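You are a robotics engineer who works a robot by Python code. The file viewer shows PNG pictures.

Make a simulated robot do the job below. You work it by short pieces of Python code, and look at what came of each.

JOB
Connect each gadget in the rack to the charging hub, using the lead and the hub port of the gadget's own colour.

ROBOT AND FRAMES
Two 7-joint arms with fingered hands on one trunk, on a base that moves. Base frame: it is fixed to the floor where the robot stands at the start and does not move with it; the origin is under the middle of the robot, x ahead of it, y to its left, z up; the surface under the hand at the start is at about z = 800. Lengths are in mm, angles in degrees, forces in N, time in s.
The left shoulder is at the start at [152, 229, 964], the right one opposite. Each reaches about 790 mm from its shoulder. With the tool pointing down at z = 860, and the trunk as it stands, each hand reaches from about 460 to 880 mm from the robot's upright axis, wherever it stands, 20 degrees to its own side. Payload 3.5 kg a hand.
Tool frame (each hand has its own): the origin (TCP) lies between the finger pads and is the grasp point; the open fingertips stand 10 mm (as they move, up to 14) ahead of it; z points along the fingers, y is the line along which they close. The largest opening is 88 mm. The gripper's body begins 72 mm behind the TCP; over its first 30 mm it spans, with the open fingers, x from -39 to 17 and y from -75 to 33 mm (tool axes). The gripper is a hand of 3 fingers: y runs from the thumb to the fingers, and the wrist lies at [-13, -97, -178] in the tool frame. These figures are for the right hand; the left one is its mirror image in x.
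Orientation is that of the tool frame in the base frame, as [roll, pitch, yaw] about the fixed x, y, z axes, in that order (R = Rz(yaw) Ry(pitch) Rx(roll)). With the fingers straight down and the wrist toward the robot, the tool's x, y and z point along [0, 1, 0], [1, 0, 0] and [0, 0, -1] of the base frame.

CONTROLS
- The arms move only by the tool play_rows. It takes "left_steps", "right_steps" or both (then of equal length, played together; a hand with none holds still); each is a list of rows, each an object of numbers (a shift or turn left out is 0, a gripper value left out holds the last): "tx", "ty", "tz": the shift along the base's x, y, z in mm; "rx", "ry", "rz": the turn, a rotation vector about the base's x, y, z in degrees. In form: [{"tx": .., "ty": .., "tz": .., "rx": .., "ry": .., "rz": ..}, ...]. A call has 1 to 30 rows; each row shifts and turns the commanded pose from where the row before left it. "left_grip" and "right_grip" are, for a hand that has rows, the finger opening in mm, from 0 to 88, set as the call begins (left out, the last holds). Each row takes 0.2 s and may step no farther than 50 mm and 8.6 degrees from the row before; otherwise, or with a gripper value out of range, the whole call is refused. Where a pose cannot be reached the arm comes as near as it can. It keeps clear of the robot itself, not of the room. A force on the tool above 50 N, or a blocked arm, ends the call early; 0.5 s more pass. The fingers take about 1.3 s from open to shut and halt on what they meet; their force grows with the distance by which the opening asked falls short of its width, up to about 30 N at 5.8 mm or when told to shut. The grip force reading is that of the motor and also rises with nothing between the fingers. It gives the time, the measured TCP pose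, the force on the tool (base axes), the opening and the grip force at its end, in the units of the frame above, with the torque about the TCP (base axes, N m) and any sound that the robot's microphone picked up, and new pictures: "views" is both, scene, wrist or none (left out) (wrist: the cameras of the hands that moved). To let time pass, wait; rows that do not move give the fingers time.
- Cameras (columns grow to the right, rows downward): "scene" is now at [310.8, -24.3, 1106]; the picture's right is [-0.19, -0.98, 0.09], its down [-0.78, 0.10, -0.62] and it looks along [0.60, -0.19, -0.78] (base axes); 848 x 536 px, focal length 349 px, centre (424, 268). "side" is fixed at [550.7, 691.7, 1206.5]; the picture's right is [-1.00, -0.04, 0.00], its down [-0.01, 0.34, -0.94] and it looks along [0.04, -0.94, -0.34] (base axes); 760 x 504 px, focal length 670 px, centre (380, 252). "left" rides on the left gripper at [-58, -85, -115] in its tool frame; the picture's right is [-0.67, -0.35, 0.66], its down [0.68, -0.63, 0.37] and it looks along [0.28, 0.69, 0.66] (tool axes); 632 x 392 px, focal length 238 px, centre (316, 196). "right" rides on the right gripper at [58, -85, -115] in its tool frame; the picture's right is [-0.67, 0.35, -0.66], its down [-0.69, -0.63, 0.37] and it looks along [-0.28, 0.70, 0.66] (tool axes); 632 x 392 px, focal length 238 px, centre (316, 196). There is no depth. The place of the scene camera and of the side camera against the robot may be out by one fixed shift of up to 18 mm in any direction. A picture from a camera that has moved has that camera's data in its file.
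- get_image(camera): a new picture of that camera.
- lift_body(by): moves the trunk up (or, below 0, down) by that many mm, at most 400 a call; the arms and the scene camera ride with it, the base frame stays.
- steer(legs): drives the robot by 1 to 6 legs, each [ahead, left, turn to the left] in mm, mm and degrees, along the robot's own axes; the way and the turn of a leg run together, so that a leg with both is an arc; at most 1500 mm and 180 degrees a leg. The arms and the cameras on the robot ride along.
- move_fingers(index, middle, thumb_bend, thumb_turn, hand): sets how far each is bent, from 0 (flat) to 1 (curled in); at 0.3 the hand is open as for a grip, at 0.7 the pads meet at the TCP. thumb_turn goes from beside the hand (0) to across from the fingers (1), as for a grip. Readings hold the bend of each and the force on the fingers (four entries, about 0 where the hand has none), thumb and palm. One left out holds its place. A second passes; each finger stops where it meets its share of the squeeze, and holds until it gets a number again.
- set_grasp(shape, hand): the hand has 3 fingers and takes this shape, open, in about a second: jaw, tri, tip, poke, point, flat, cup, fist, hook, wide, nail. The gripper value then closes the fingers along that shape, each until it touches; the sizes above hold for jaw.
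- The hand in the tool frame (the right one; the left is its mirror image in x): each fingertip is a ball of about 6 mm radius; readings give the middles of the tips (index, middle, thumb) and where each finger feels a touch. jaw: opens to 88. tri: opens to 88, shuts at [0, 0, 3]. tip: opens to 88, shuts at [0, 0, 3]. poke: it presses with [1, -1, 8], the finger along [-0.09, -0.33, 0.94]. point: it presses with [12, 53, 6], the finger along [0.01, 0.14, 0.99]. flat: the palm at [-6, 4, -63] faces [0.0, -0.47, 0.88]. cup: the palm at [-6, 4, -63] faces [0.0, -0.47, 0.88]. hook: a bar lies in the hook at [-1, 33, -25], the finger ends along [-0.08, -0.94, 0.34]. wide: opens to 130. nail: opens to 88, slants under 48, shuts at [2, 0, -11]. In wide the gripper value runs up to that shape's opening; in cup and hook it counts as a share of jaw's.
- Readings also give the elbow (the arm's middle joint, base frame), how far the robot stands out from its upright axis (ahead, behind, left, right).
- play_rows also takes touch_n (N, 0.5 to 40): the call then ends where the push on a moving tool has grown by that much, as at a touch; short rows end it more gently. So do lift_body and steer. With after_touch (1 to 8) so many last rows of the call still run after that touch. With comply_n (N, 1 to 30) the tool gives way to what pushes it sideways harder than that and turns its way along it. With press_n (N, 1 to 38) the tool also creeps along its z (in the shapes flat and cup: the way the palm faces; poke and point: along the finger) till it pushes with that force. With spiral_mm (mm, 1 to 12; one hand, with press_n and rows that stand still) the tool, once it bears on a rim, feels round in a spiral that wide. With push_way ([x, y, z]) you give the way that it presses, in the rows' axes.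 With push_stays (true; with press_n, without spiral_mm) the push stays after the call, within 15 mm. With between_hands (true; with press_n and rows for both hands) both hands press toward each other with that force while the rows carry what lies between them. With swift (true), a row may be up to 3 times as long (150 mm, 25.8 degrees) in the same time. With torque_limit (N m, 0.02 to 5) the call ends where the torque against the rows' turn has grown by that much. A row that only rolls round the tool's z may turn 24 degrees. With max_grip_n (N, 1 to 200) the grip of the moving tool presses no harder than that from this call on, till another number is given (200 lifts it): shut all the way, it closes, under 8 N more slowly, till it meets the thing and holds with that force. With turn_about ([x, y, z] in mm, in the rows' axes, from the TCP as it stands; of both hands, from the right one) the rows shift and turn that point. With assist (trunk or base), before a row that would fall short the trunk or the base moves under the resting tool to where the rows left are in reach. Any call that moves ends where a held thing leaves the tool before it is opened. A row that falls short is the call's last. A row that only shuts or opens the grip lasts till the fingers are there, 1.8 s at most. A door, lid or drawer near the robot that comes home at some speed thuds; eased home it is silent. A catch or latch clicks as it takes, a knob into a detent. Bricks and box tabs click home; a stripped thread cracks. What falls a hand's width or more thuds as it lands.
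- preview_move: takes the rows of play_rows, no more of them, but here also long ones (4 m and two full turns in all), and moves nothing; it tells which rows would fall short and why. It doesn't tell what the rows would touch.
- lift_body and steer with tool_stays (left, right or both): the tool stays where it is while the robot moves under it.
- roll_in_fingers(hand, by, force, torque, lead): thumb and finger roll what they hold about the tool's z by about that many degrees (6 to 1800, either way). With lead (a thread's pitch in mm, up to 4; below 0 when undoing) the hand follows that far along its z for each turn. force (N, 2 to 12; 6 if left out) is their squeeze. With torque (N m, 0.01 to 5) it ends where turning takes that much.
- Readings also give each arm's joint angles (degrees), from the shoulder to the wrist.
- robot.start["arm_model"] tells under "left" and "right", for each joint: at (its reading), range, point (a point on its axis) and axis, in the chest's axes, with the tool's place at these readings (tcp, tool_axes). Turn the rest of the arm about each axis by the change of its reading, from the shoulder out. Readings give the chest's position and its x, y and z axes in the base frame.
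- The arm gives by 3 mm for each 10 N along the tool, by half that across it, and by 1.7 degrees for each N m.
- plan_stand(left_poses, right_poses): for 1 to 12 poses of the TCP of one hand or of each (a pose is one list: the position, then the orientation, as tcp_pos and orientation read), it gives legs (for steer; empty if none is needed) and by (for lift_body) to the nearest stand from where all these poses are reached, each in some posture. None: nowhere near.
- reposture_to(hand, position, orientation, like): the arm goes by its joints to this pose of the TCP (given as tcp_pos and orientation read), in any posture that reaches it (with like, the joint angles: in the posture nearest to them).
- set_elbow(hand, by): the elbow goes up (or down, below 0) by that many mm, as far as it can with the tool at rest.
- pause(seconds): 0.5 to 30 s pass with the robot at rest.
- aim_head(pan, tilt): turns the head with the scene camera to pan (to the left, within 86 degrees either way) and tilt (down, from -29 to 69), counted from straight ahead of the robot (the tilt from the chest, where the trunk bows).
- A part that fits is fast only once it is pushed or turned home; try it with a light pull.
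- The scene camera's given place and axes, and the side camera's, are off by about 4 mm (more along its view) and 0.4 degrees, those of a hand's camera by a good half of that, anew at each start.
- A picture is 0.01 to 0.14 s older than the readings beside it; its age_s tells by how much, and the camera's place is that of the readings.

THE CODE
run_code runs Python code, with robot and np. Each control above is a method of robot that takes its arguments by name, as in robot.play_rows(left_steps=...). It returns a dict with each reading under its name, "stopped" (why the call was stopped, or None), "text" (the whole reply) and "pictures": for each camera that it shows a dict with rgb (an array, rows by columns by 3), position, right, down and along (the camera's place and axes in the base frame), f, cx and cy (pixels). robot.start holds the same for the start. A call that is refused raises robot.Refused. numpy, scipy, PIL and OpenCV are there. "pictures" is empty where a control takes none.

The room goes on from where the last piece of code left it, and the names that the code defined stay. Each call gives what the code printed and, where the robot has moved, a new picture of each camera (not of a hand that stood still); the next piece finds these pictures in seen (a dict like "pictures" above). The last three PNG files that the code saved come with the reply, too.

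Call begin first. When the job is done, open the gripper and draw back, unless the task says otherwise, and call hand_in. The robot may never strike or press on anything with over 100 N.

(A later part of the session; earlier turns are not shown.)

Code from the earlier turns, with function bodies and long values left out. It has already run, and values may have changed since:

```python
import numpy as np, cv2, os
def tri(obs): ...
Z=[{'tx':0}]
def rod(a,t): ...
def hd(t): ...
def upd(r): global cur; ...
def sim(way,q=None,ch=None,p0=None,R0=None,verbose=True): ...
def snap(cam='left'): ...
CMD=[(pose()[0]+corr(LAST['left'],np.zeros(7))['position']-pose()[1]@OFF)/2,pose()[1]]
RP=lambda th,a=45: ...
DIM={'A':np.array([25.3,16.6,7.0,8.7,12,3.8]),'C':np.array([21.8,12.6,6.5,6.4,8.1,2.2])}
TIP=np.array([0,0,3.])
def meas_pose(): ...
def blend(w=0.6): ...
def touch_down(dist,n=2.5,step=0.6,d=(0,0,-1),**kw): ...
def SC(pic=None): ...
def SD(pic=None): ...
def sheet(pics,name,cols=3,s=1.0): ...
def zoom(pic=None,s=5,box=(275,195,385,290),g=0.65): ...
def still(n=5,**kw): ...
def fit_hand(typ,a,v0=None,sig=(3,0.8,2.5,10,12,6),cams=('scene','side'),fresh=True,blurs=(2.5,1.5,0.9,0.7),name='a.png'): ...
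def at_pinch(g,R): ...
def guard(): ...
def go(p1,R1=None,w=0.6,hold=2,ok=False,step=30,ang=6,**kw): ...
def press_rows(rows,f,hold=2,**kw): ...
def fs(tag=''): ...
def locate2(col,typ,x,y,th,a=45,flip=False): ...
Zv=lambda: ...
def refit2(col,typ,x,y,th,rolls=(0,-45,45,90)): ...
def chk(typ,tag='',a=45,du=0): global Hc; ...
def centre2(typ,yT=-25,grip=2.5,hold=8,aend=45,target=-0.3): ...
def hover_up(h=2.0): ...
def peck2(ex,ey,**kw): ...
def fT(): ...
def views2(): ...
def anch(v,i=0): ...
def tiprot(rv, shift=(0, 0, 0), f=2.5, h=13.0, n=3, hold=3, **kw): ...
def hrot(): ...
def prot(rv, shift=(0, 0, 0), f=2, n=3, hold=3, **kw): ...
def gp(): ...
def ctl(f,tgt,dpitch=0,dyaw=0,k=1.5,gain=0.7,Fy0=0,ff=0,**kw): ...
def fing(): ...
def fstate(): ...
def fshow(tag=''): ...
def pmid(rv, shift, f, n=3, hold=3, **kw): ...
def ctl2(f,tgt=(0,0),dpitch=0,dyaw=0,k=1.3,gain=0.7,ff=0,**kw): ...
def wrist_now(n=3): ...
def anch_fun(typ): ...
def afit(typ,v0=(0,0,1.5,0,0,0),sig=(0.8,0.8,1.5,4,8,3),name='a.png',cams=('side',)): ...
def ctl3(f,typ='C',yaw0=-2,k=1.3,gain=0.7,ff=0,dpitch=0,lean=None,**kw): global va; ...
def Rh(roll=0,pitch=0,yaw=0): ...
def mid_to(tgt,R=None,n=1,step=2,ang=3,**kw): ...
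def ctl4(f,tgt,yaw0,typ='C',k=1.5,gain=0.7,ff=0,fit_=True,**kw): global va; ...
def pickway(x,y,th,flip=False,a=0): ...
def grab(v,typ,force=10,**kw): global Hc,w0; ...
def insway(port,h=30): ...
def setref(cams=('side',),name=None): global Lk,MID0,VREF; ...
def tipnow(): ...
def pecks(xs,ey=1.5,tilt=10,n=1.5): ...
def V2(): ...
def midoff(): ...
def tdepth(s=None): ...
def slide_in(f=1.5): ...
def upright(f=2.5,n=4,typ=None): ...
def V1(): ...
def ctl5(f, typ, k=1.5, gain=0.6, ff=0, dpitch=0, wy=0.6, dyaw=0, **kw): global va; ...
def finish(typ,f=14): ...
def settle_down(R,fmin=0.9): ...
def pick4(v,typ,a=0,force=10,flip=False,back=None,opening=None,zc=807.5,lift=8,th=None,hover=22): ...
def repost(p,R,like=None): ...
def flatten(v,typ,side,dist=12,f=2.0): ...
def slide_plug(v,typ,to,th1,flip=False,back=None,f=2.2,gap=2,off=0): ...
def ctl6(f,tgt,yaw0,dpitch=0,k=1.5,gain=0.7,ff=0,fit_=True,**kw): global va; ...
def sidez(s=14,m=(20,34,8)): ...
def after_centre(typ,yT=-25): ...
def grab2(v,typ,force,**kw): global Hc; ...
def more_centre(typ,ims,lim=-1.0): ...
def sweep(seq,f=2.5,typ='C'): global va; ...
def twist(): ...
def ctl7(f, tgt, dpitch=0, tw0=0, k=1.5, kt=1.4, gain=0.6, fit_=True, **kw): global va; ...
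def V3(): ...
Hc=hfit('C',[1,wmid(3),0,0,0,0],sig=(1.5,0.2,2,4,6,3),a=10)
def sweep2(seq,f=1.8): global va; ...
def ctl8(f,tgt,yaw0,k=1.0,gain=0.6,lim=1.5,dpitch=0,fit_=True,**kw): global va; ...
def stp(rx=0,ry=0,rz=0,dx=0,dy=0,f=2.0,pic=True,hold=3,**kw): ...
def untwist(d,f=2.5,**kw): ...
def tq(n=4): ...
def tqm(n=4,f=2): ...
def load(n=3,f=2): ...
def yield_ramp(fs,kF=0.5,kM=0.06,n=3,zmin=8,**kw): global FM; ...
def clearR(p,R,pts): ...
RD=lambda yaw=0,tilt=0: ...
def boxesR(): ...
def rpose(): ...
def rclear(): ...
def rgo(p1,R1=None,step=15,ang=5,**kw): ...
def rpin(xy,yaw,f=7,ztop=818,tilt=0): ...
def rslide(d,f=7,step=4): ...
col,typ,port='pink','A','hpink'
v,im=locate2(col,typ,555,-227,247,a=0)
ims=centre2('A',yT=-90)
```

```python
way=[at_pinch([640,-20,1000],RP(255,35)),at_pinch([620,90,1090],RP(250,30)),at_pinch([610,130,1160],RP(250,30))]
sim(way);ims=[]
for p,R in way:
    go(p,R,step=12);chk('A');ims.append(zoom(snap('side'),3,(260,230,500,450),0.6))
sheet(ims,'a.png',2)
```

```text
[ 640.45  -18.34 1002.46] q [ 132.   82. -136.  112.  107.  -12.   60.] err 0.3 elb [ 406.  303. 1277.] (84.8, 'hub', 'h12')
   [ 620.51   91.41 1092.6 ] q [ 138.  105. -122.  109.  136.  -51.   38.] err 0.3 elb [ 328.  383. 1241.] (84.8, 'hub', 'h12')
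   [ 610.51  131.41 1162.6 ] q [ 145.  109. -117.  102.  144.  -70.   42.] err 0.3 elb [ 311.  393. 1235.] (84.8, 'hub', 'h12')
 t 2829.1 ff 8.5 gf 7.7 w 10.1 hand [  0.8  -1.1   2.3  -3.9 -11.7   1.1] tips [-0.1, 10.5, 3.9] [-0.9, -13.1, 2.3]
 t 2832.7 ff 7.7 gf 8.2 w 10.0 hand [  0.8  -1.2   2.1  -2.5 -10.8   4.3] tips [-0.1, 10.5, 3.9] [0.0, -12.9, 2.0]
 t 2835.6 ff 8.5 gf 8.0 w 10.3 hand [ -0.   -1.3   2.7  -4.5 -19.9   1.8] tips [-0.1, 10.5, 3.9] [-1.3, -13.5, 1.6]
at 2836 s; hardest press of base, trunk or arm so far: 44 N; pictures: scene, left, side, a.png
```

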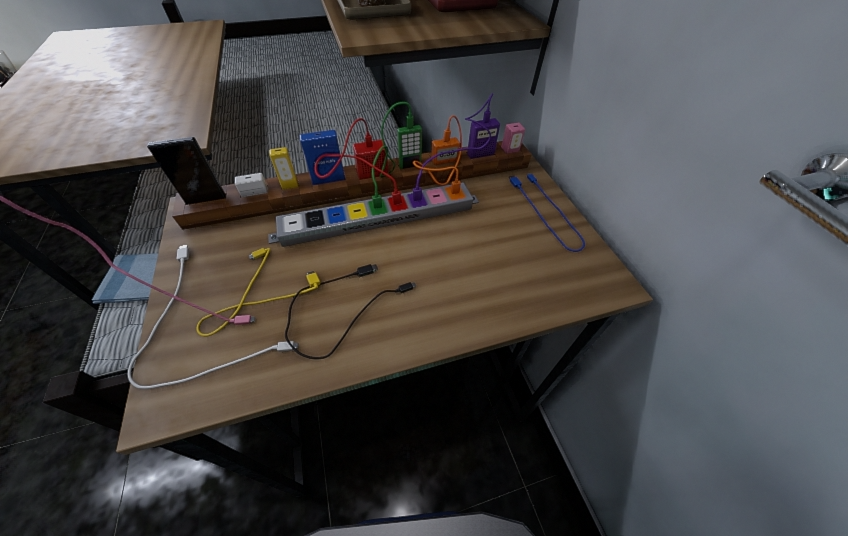

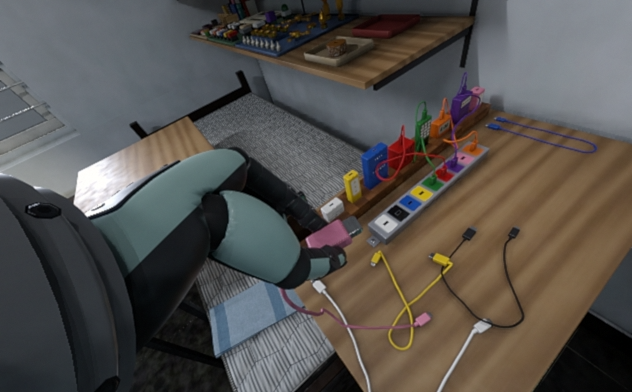

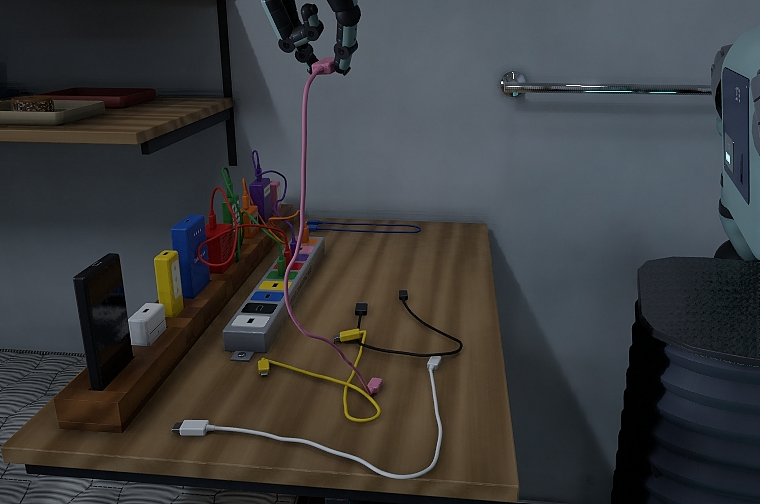

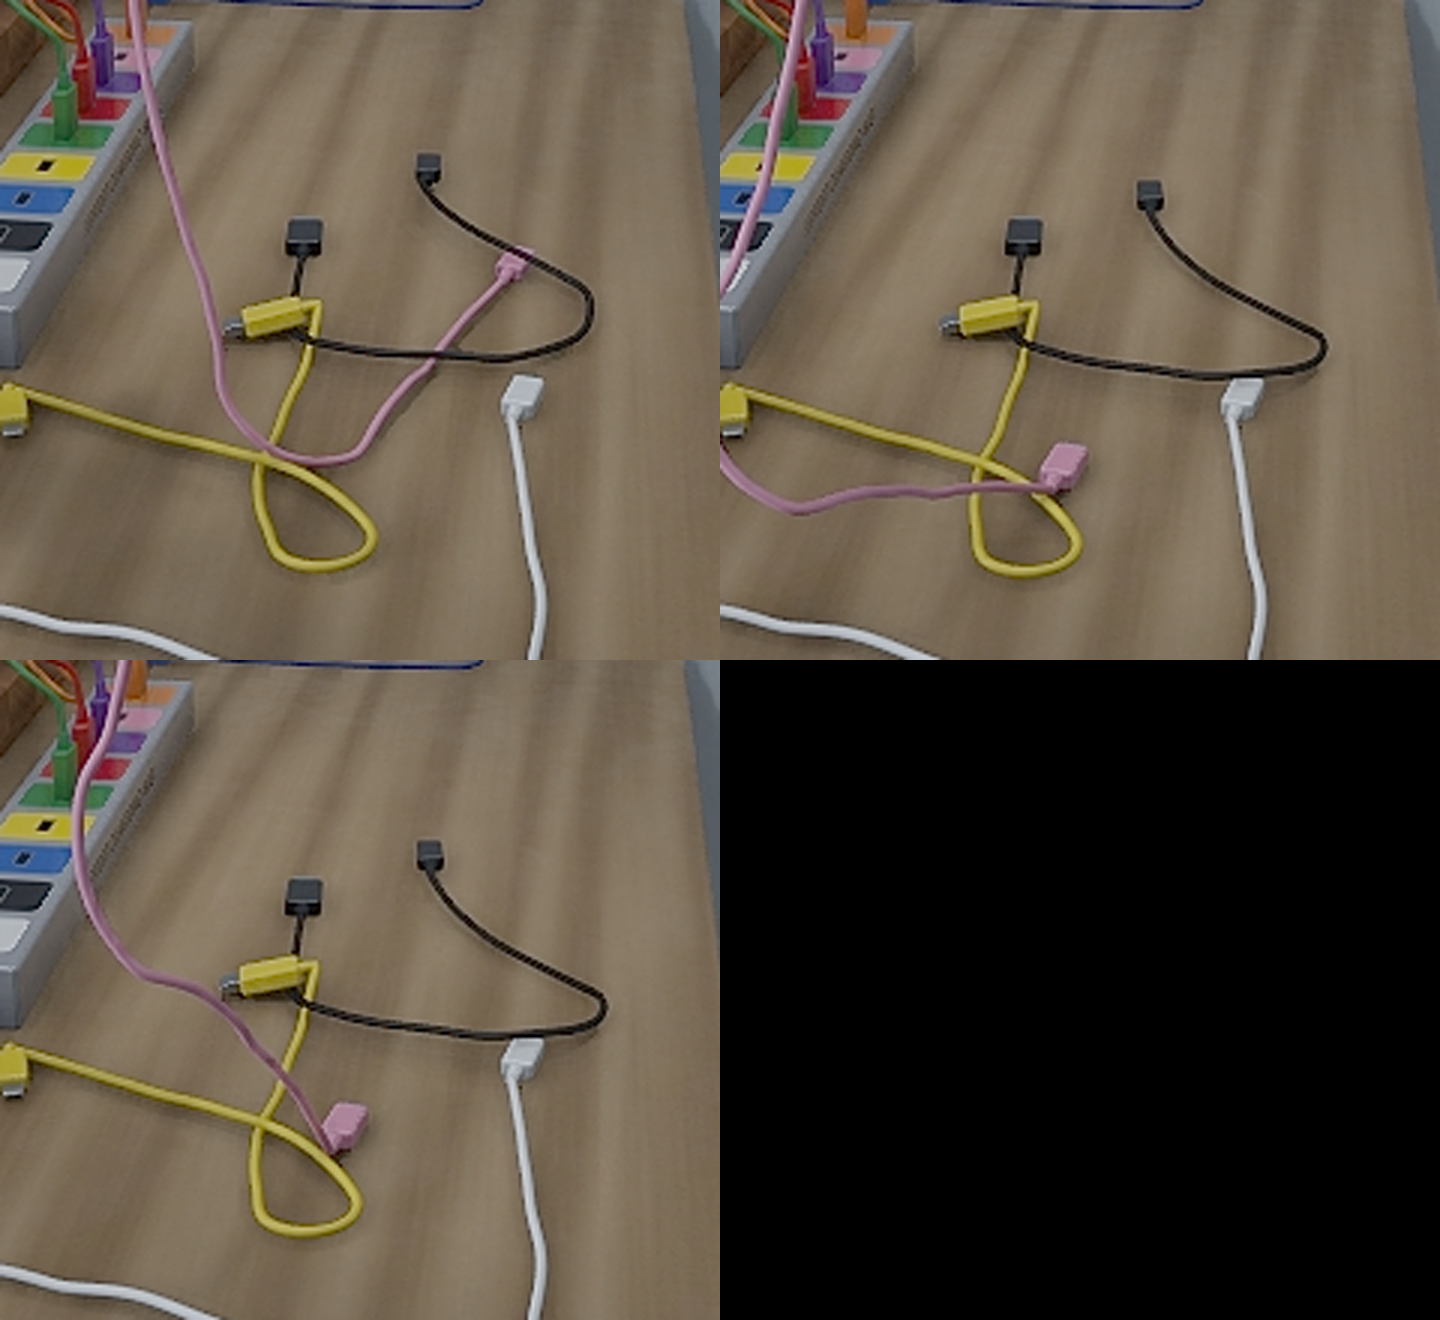

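```python
way=[at_pinch([585,40,1230],RP(250,40)),at_pinch([580,10,1295],RP(250,45)),at_pinch([555,-200,1295],RP(245,45)),at_pinch([535,-420,1290],RP(240,45))]
q,e,w_=sim(way)
if e<2:
    for p,R in way:
        go(p,R,step=9);chk('A')
    still(8)
sd=SD(snap('side'));sc=SC(snap('scene'));sheet([sd,sc],'a.png',2)
```

```text
[ 585.66   41.81 1232.3 ] q [ 94.  99. -50. 104. 144. -75.  66.] err 0.0 elb [ 358.  373. 1228.] (307.1, 'black', 'h12')
   [ 580.73   11.99 1297.12] q [103.  91. -49.  96. 145. -82.  77.] err 0.0 elb [ 388.  346. 1240.] (307.1, 'black', 'h12')
   [ 555.9  -198.08 1297.12] q [115.  60. -57.  90. 124. -75.  94.] err 0.0 elb [ 465.  205. 1268.] (307.1, 'black', 'h12')
   [ 536.06 -418.16 1292.12] q [126.  19. -60.  45. 118. -71.  82.] err 0.1 elb [ 430.  -13. 1278.] (210.7, 'wall', 'h12')
 t 2839.3 ff 8.5 gf 7.4 w 10.3 hand [  0.3  -1.6   2.9  -3.1 -23.8   0.4] tips [-0.1, 10.5, 3.9] [-1.5, -13.0, 2.1]
 t 2841.4 ff 8.6 gf 8.5 w 10.3 hand [  0.1  -1.8   3.2  -3.9 -23.4   0.6] tips [-0.1, 10.5, 3.9] [-1.5, -13.0, 2.1]
 t 2848.7 ff 7.8 gf 8.1 w 10.0 hand [  0.1  -1.8   2.9  -4.  -30.5  -0.9] tips [-0.1, 10.5, 3.9] [-1.5, -13.0, 2.1]
 t 2857.3 ff 7.7 gf 8.1 w 10.0 hand [ -0.1  -1.7   2.8  -5.9 -35.9  -1.6] tips [-0.1, 10.5, 3.9] [-1.5, -13.0, 2.1]
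at 2860 s; hardest press of base, trunk or arm so far: 44 N; pictures: scene, left, side, a.png
```

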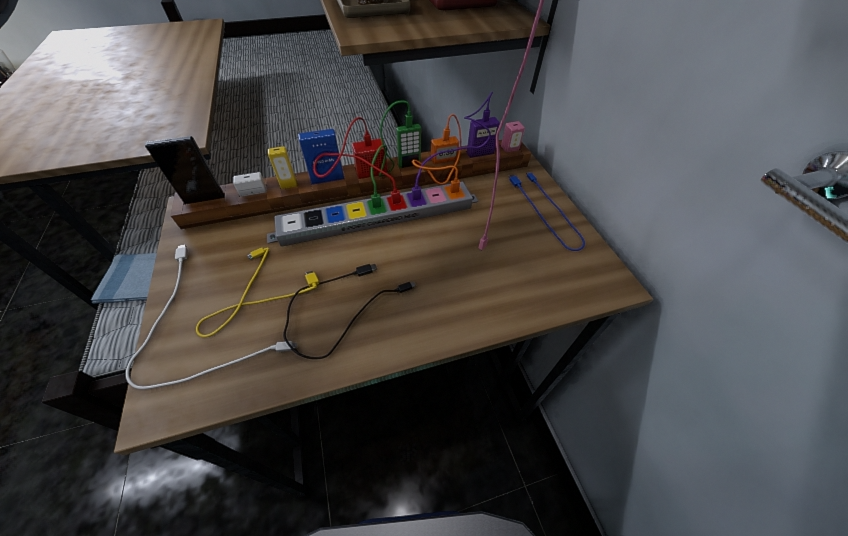

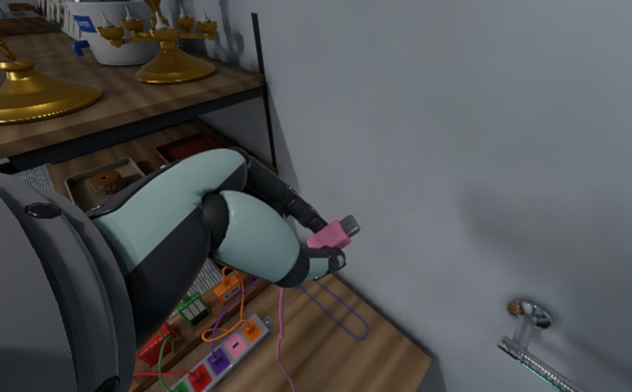

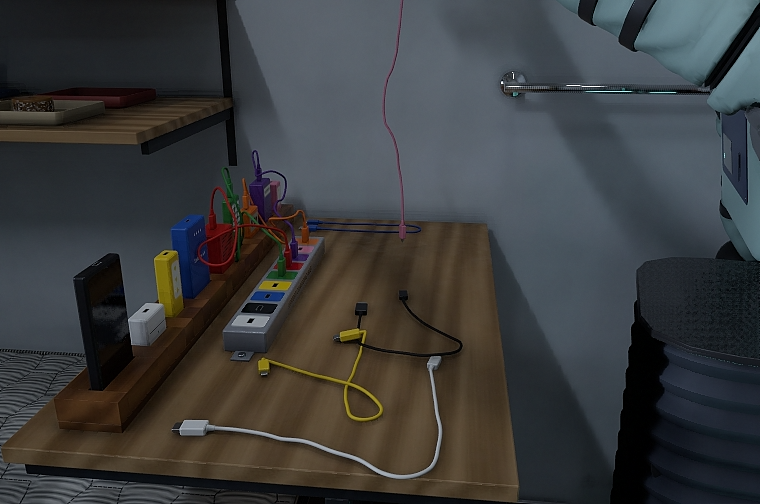

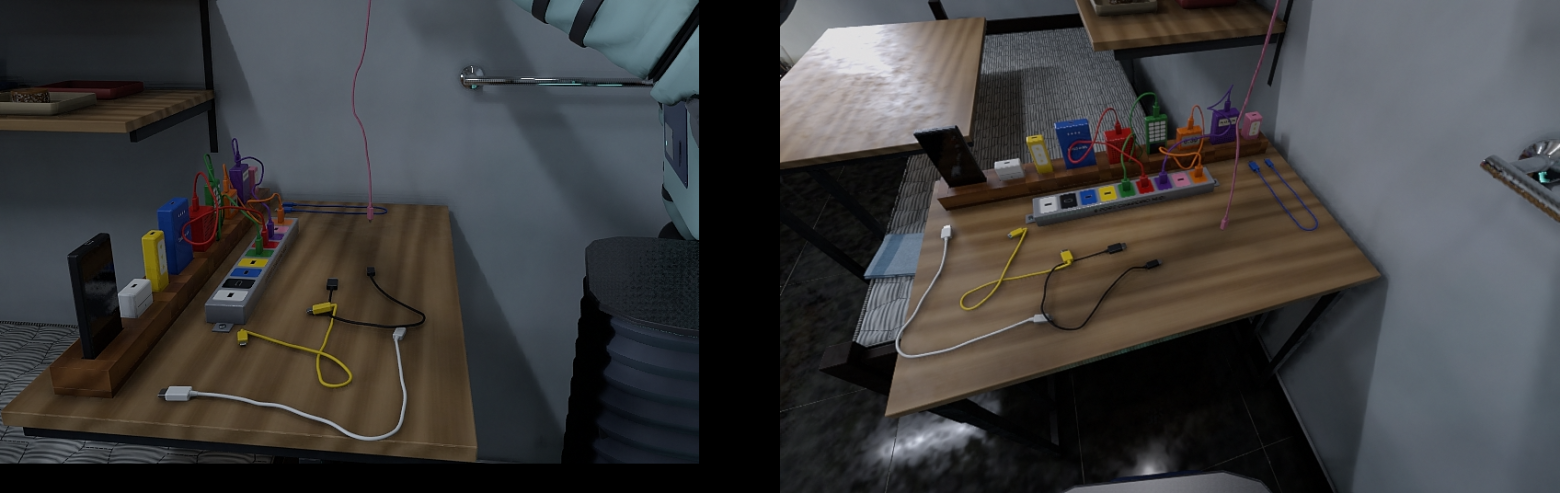

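```python
tip,e=tri([(sd,402,240),(sc,482,250)]);print(tip,e)
zt=1290-(tip[2]-800.5);g0=np.array([535,-425.,0]);d=hd(75)
for s_,dz,stp_ in ((0,3,6),(40,-6,5),(90,-28,7),(140,-85,10)):
    go(*at_pinch(g0+d*s_+[0,0,zt+dz],RP(242,40)),step=stp_)
chk('A')
go(*at_pinch([620,-210,1020],RP(250,30)),step=12)
go(*at_pinch([640,-160,890],RP(250,15)),step=12);chk('A')
sheet([zoom(snap('side'),3,(260,170,500,400),0.6),Zv()],'a.png',2)
```

```text
[ 547.06 -374.41  843.71] [array([0.8, 0.8]), array([-0.1, -1.1])]
 t 2869.2 ff 8.7 gf 8.0 w 9.4 hand [ -0.3  -1.6   2.8  -3.5 -37.1  -0.8] tips [-0.1, 10.5, 3.9] [-0.3, -12.7, 2.3]
 t 2877.2 ff 8.6 gf 7.7 w 9.4 hand [ -0.1  -1.6   2.7  -4.2 -37.2  -1.4] tips [-0.1, 10.5, 3.9] [-0.6, -12.4, 1.6]
at 2877 s; hardest press of base, trunk or arm so far: 44 N; pictures: scene, left, side, a.png
```

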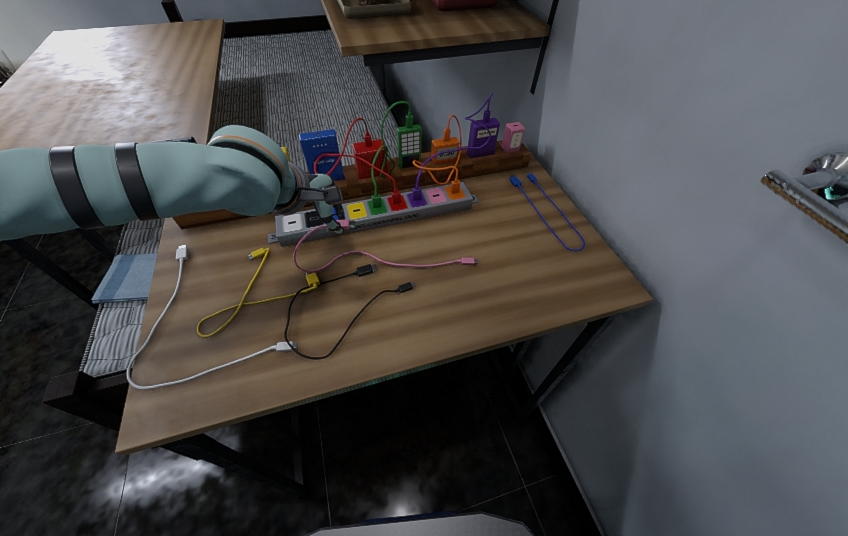

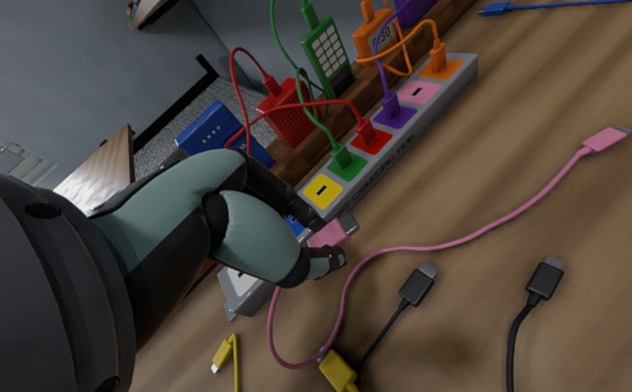

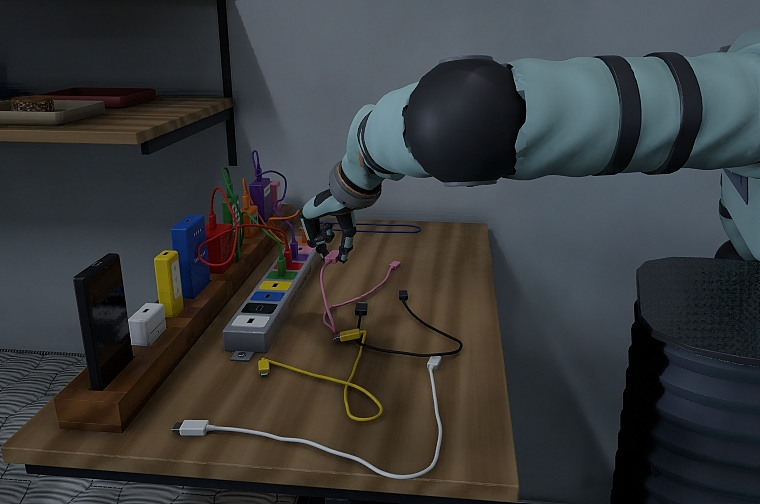

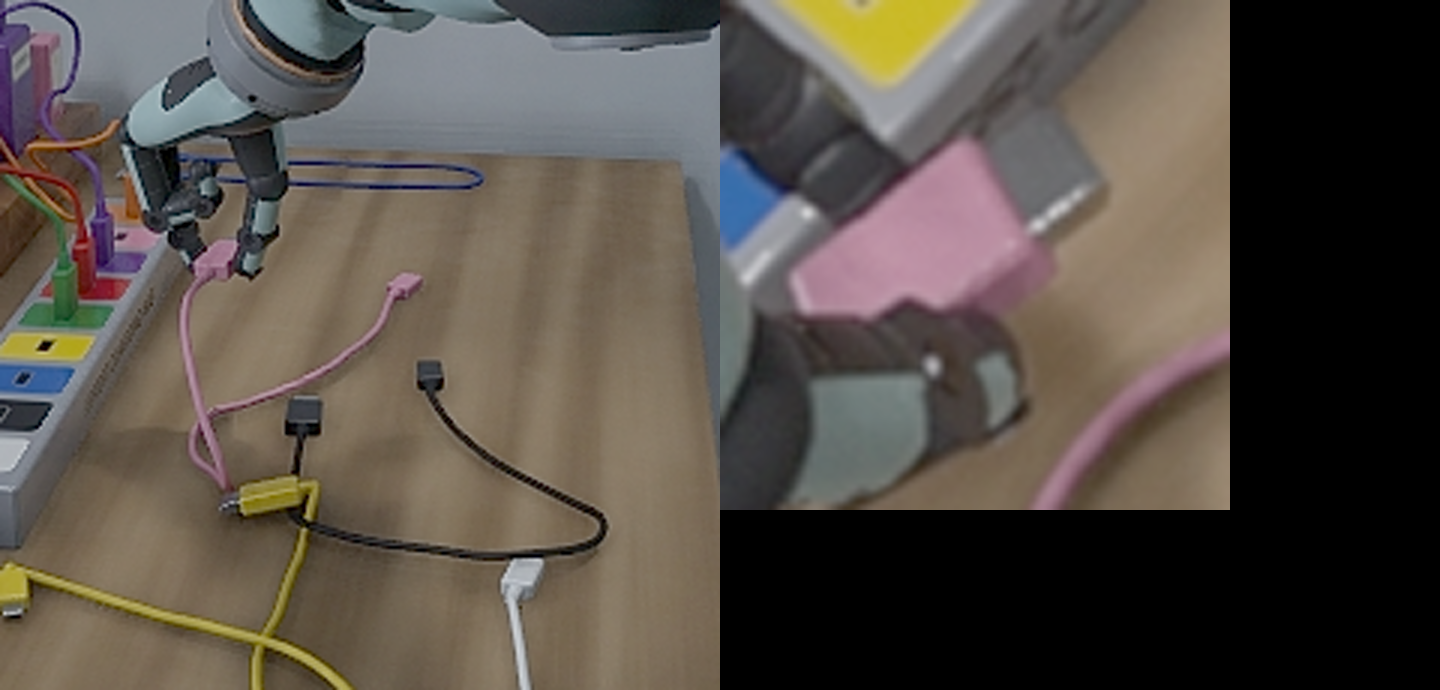

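```python
go(*at_pinch([625,-270,840],RP(250,8)),step=12)
go(*at_pinch([622,-280,815],RP(250,8)),step=6)
touch_down(12,n=1.5,step=0.8);print(meas_pose()[0])
still(5,left_grip=24,max_grip_n=200);go(CMD[0]+[0,0,12],step=4);go(CMD[0]+[0,0,35],step=12)
v,im=locate2('pink','A',618,-291,250,a=0);print(v);sheet(im,'a.png',3)
```

```text
[ 622.4  -280.73  809.88]
detect 0.64 [ 627.2 -279.2] 290
fit6 [ 629.23 -278.98  804.49  297.38   -1.89  -29.71] sd [0.26 0.09 0.44 0.75 0.86 0.42] shifts [-0.11 -0.26  0.45  1.29  0.23  0.84]
[ 629.23 -278.98  804.49  297.38   -1.89  -29.71]
at 2890 s; hardest press of base, trunk or arm so far: 44 N; pictures: scene, left, side, a.png
```

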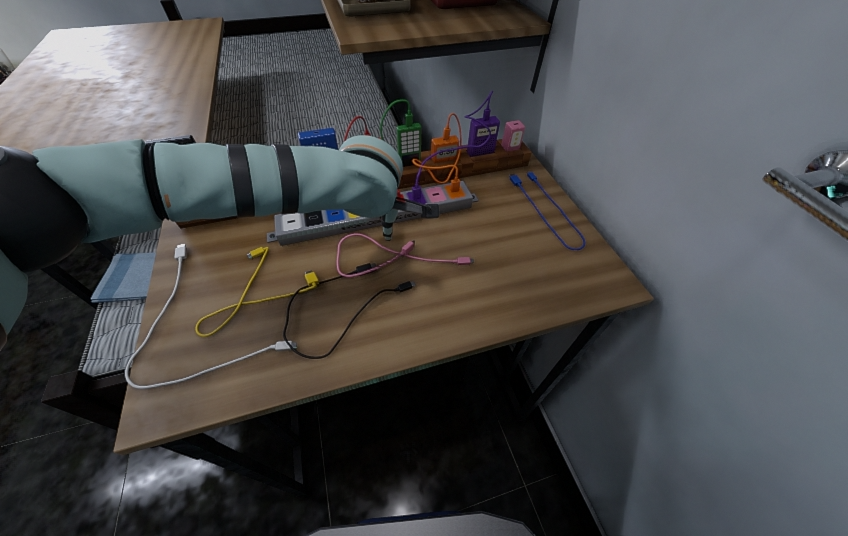

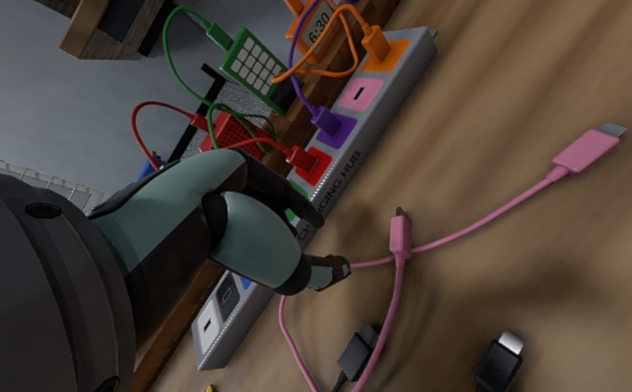

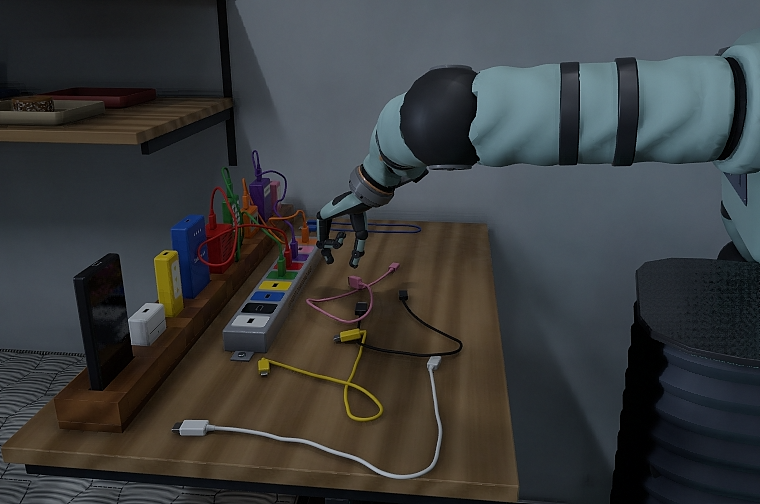

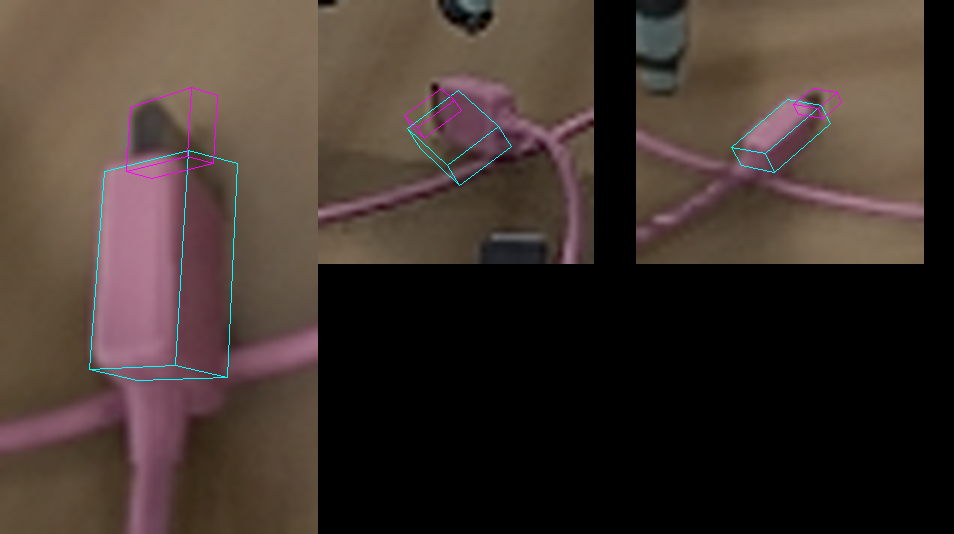

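```python
v,im=refit2('pink','A',629,-279,297,rolls=(-90,-70,80));print(v);sheet(im,'a.png',3)
```

```text
detect 0.68 [ 627.4 -279.1] 292
  roll0 -90 iou 0.564 [ 629.4 -276.9  807.   299.    -2.2  -76.5]
  roll0 -70 iou 0.571 [ 628.9 -276.8  808.4  299.9   -1.6  -75.7]
  roll0 80 iou 0.555 [ 629.7 -276.9  806.7  297.7    3.2  103.5]
[ 628.9  -276.81  808.38  299.86   -1.58  -75.68]
at 2890 s; hardest press of base, trunk or arm so far: 44 N; pictures: a.png
```

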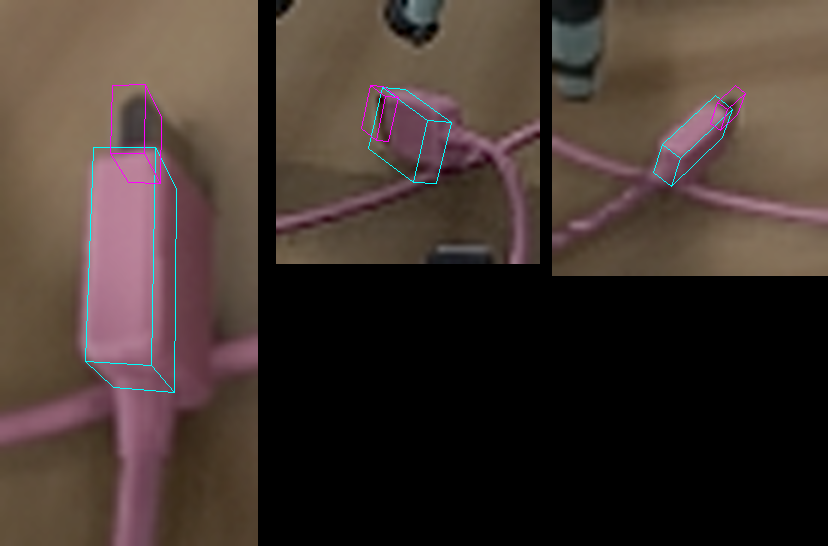

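```python
th=290;g=np.array([621.5,-266.5,812]);R=RP(th,0);R2=RP(275,0);Rr=rod(hd(275),np.radians(30))@R2;g2=np.array([636,-312,815.])
way=[at_pinch(g+[0,0,25],R),at_pinch(g,R),at_pinch(g2+[0,0,10],R2),at_pinch(g2,Rr)];print(sim(way)[1:])
go(*way[0],left_grip=22,max_grip_n=200,step=15);go(*way[1],step=4,w=0.3)
still(10,left_grip=0,max_grip_n=6);fs('shut');blend(0.7);ims=[Zv()]
if cur['left_finger forces'][0]>1.5:
    go(CMD[0]+[0,0,12],step=4);go(*way[2],step=6);go(*at_pinch(g2+[0,0,6],Rr),ang=4);fs();ims.append(Zv())
    touch_down(16,n=1.5,step=0.8);print('down',(meas_pose()[0]+Rr@TIP).round(1));ims.append(Zv())
    still(6,left_grip=20,max_grip_n=200);ims.append(Zv());blend(0.7)
    go(CMD[0]+[0,0,16],step=3);ims.append(Zv());go(CMD[0]+[0,0,30],step=10)
sheet(ims,'a.png',3)
```

```text
[ 621.5 -266.5  840. ] q [  97.   12.  -90.   59.   90. -102.  142.] err 0.0 elb [ 466.  -18. 1097.] (36.6, 'hub', 'h12')
   [ 621.5 -266.5  815. ] q [ 95.  10. -91.  57.  87. -99. 141.] err 0.0 elb [ 462.  -22. 1081.] (18.0, 'table', 'h12')
   [ 636. -312.  828.] q [ 96.   4. -88.  45.  80. -86. 118.] err 0.1 elb [ 446.  -46. 1081.] (18.0, 'table', 'h12')
   [ 634.51 -312.13  817.6 ] q [  94.   -2. -104.   52.   61.  -98.  148.] err 0.1 elb [ 426.  -64. 1059.] (11.7, 'table', 'h11')
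(np.float64(0.060404737807137565), (11.7, 'table', 'h11'))
shut t 2897.0 ff 4.5 4.6 gf 6.2 w 7.5 tips [-1.3, 8.9, 3.4] [-0.1, -7.8, 1.0] bend [0.67, 1.0, 0.67, 1.0]
 t 2902.6 ff 4.4 4.6 gf 6.0 w 7.6 tips [-1.3, 8.9, 3.4] [-0.1, -7.4, 2.1] bend [0.67, 1.0, 0.68, 1.0]
down [ 635.4 -311.4  812. ]
at 2911 s; hardest press of base, trunk or arm so far: 44 N; pictures: scene, left, side, a.png
```

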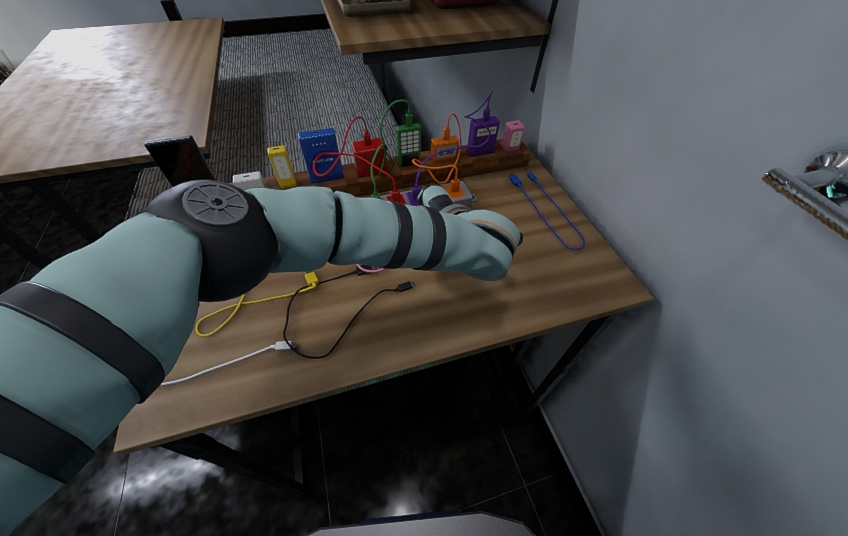

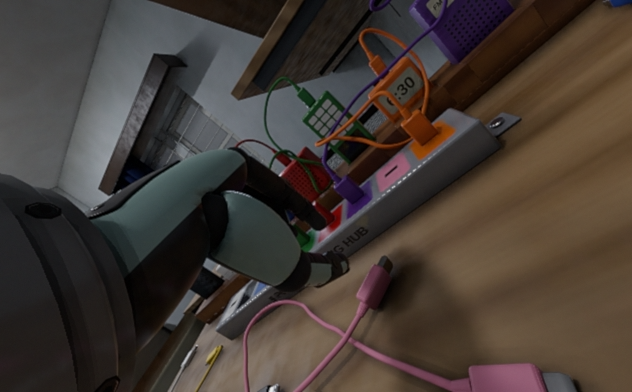

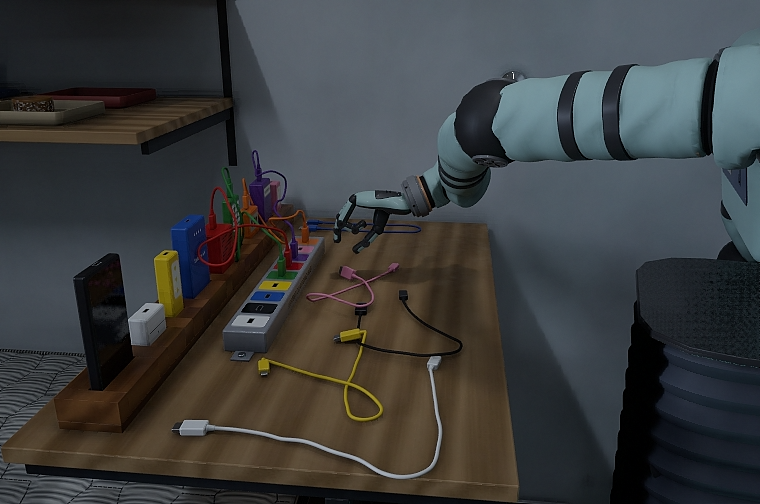

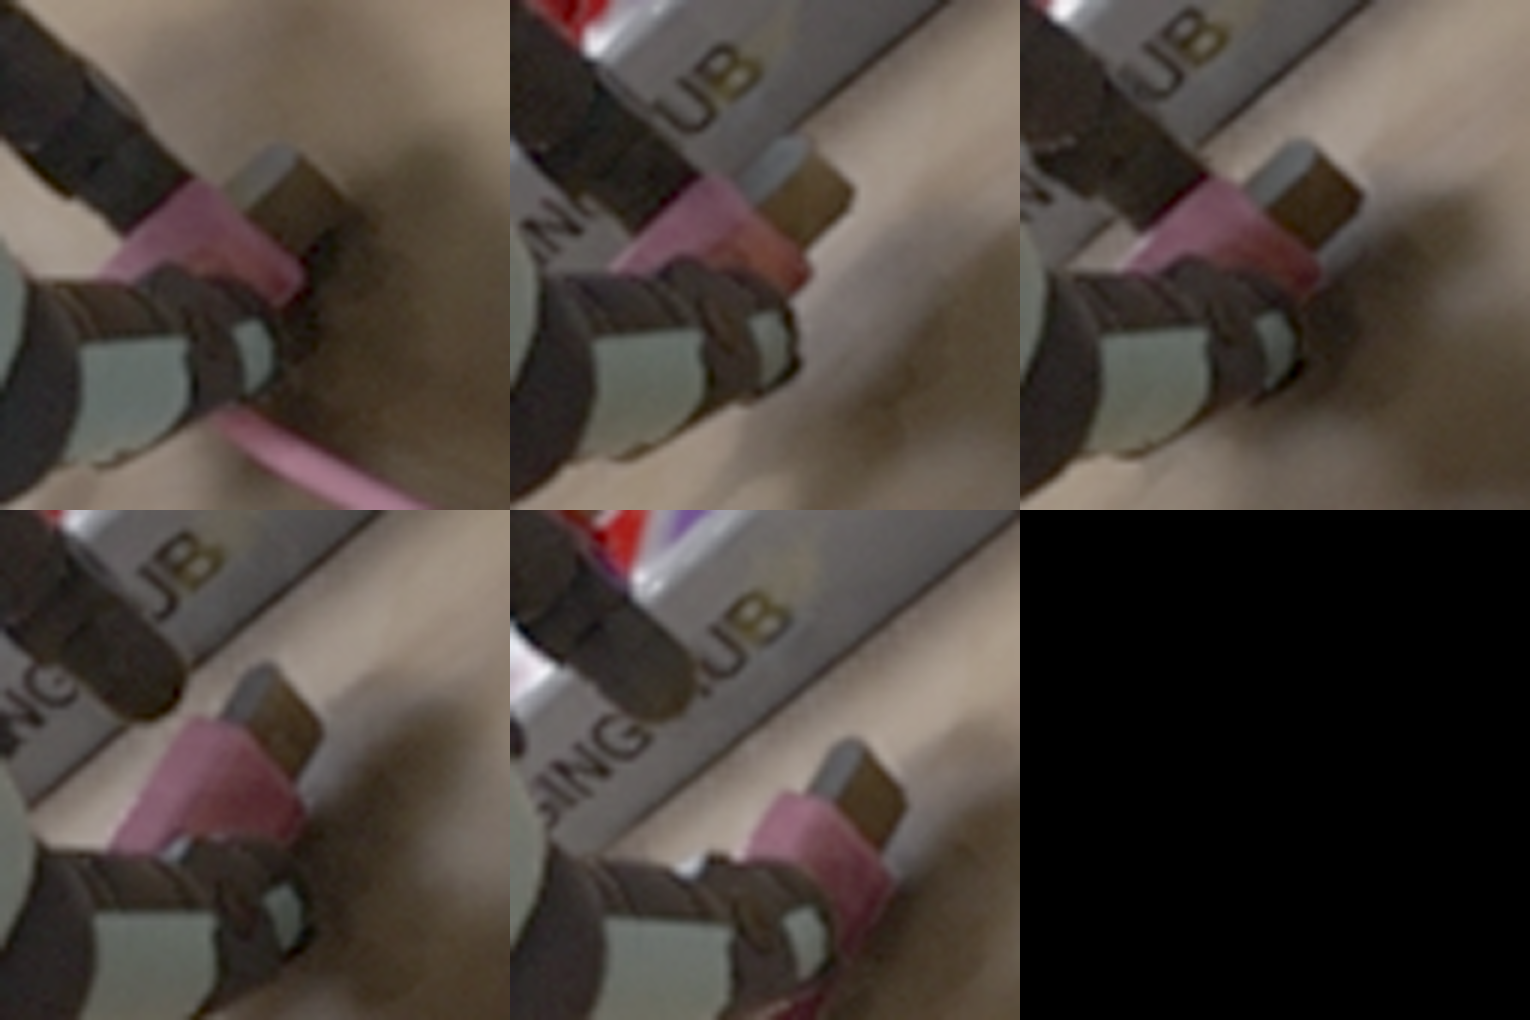

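```python
go(*at_pinch([625,-265,860],RP(275,0)))
v,im=refit2('pink','A',640,-322,290,rolls=(-60,60,90));print(v);sheet(im,'a.png',3)
```

```text
detect 0.61 [ 642.2 -319.5] 295
  roll0 -60 iou 0.741 [ 643.1 -316.6  810.   301.4  -10.1  -55.8]
  roll0 60 iou 0.554 [ 643.4 -316.5  811.5  304.1    2.4   80.6]
  roll0 90 iou 0.749 [ 642.3 -317.1  809.3  295.7   13.3  106.5]
[ 642.32 -317.1   809.28  295.69   13.32  106.54]
at 2913 s; hardest press of base, trunk or arm so far: 44 N; pictures: scene, left, side, a.png
```

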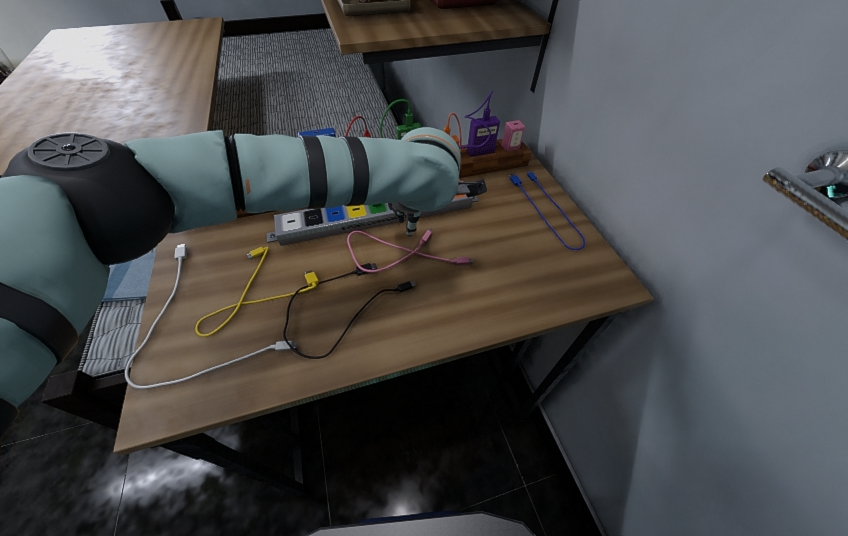

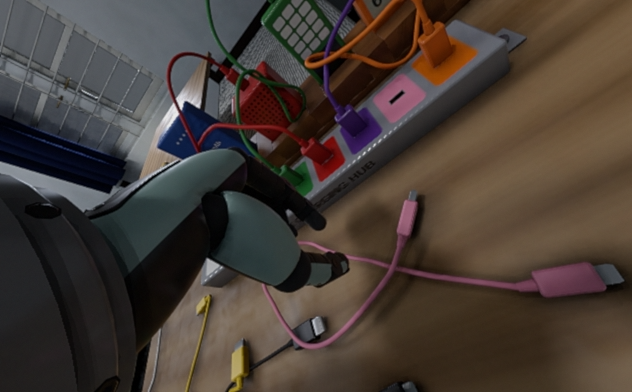

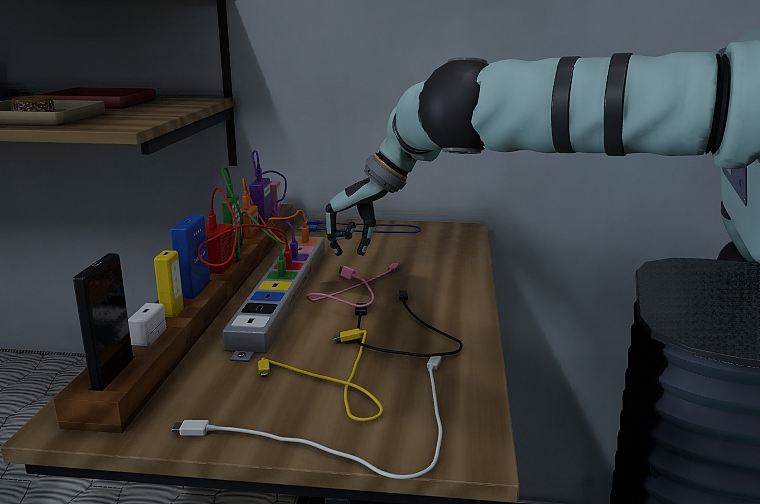

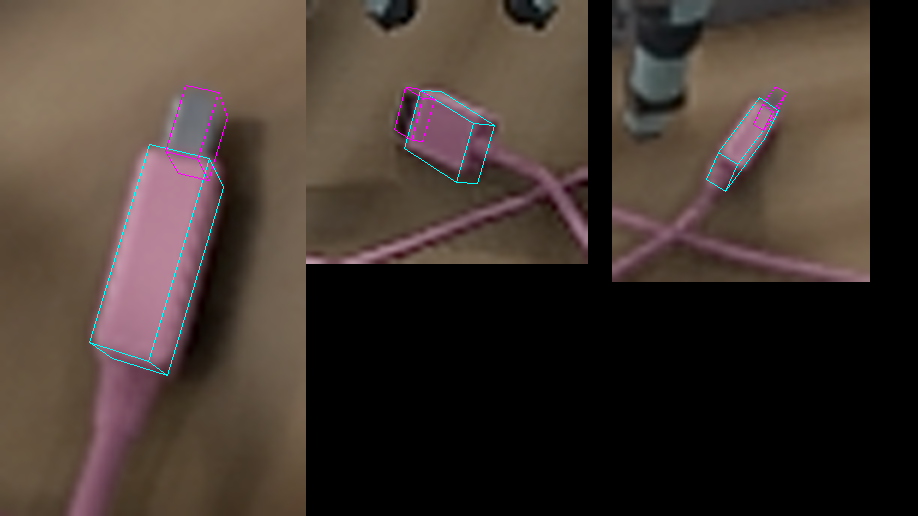

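```python
def flatten2(v,typ,side,dist=12,f=2.0,off=2.0,hold=10):
    th=v[3];c=np.array([v[0],v[1],0])-hd(th)*DIM[typ][0]/2;l=hd(th+90)*side;c=c+l*off
    ty=th-90
    while ty<-250: ty+=180
    while ty>-70: ty-=180
    R=RP(ty,0);zt=800+DIM[typ][1]+7
    go(*at_pinch([c[0],c[1],855],R),step=15,left_grip=3,max_grip_n=200);still(3)
    go(*at_pinch([c[0],c[1],zt+6],R),step=8);im=[Zv()]
    r=touch_down(11,n=2,step=0.6);print('touch at',(meas_pose()[0]+R@TIP)[2])
    n=int(dist/1.0);r=press_rows(Z*2+[dict(tx=float(l[0]),ty=float(l[1]))]*n,f,hold=4);print('end at',(meas_pose()[0]+R@TIP)[2],r['stopped']);im.append(Zv())
    press_rows([],f+1,hold=hold);print('held at',(meas_pose()[0]+R@TIP)[2]);im.append(Zv());still(1);blend(1.0)
    for k in range(3): go(CMD[0]+[0,0,4],step=1.2,ok=True,w=0,hold=0)
    im.append(Zv());go(CMD[0]+[0,0,35],step=12,ok=True,left_grip=24);return im
ims=flatten2(v,'A',-1,dist=10)
sheet(ims+[zoom(snap('side'),6,(300,240,400,325),0.6)],'a.png',3)
```

```text
touch at 824.6526999500475
end at 824.1526999500475 None
held at 824.1774907740287
STOPPED stopped in row 4 (left hand): the held thing left the tool; the commanded pose is now the measured one
at 2933 s; hardest press of base, trunk or arm so far: 44 N; pictures: scene, left, side, a.png
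```

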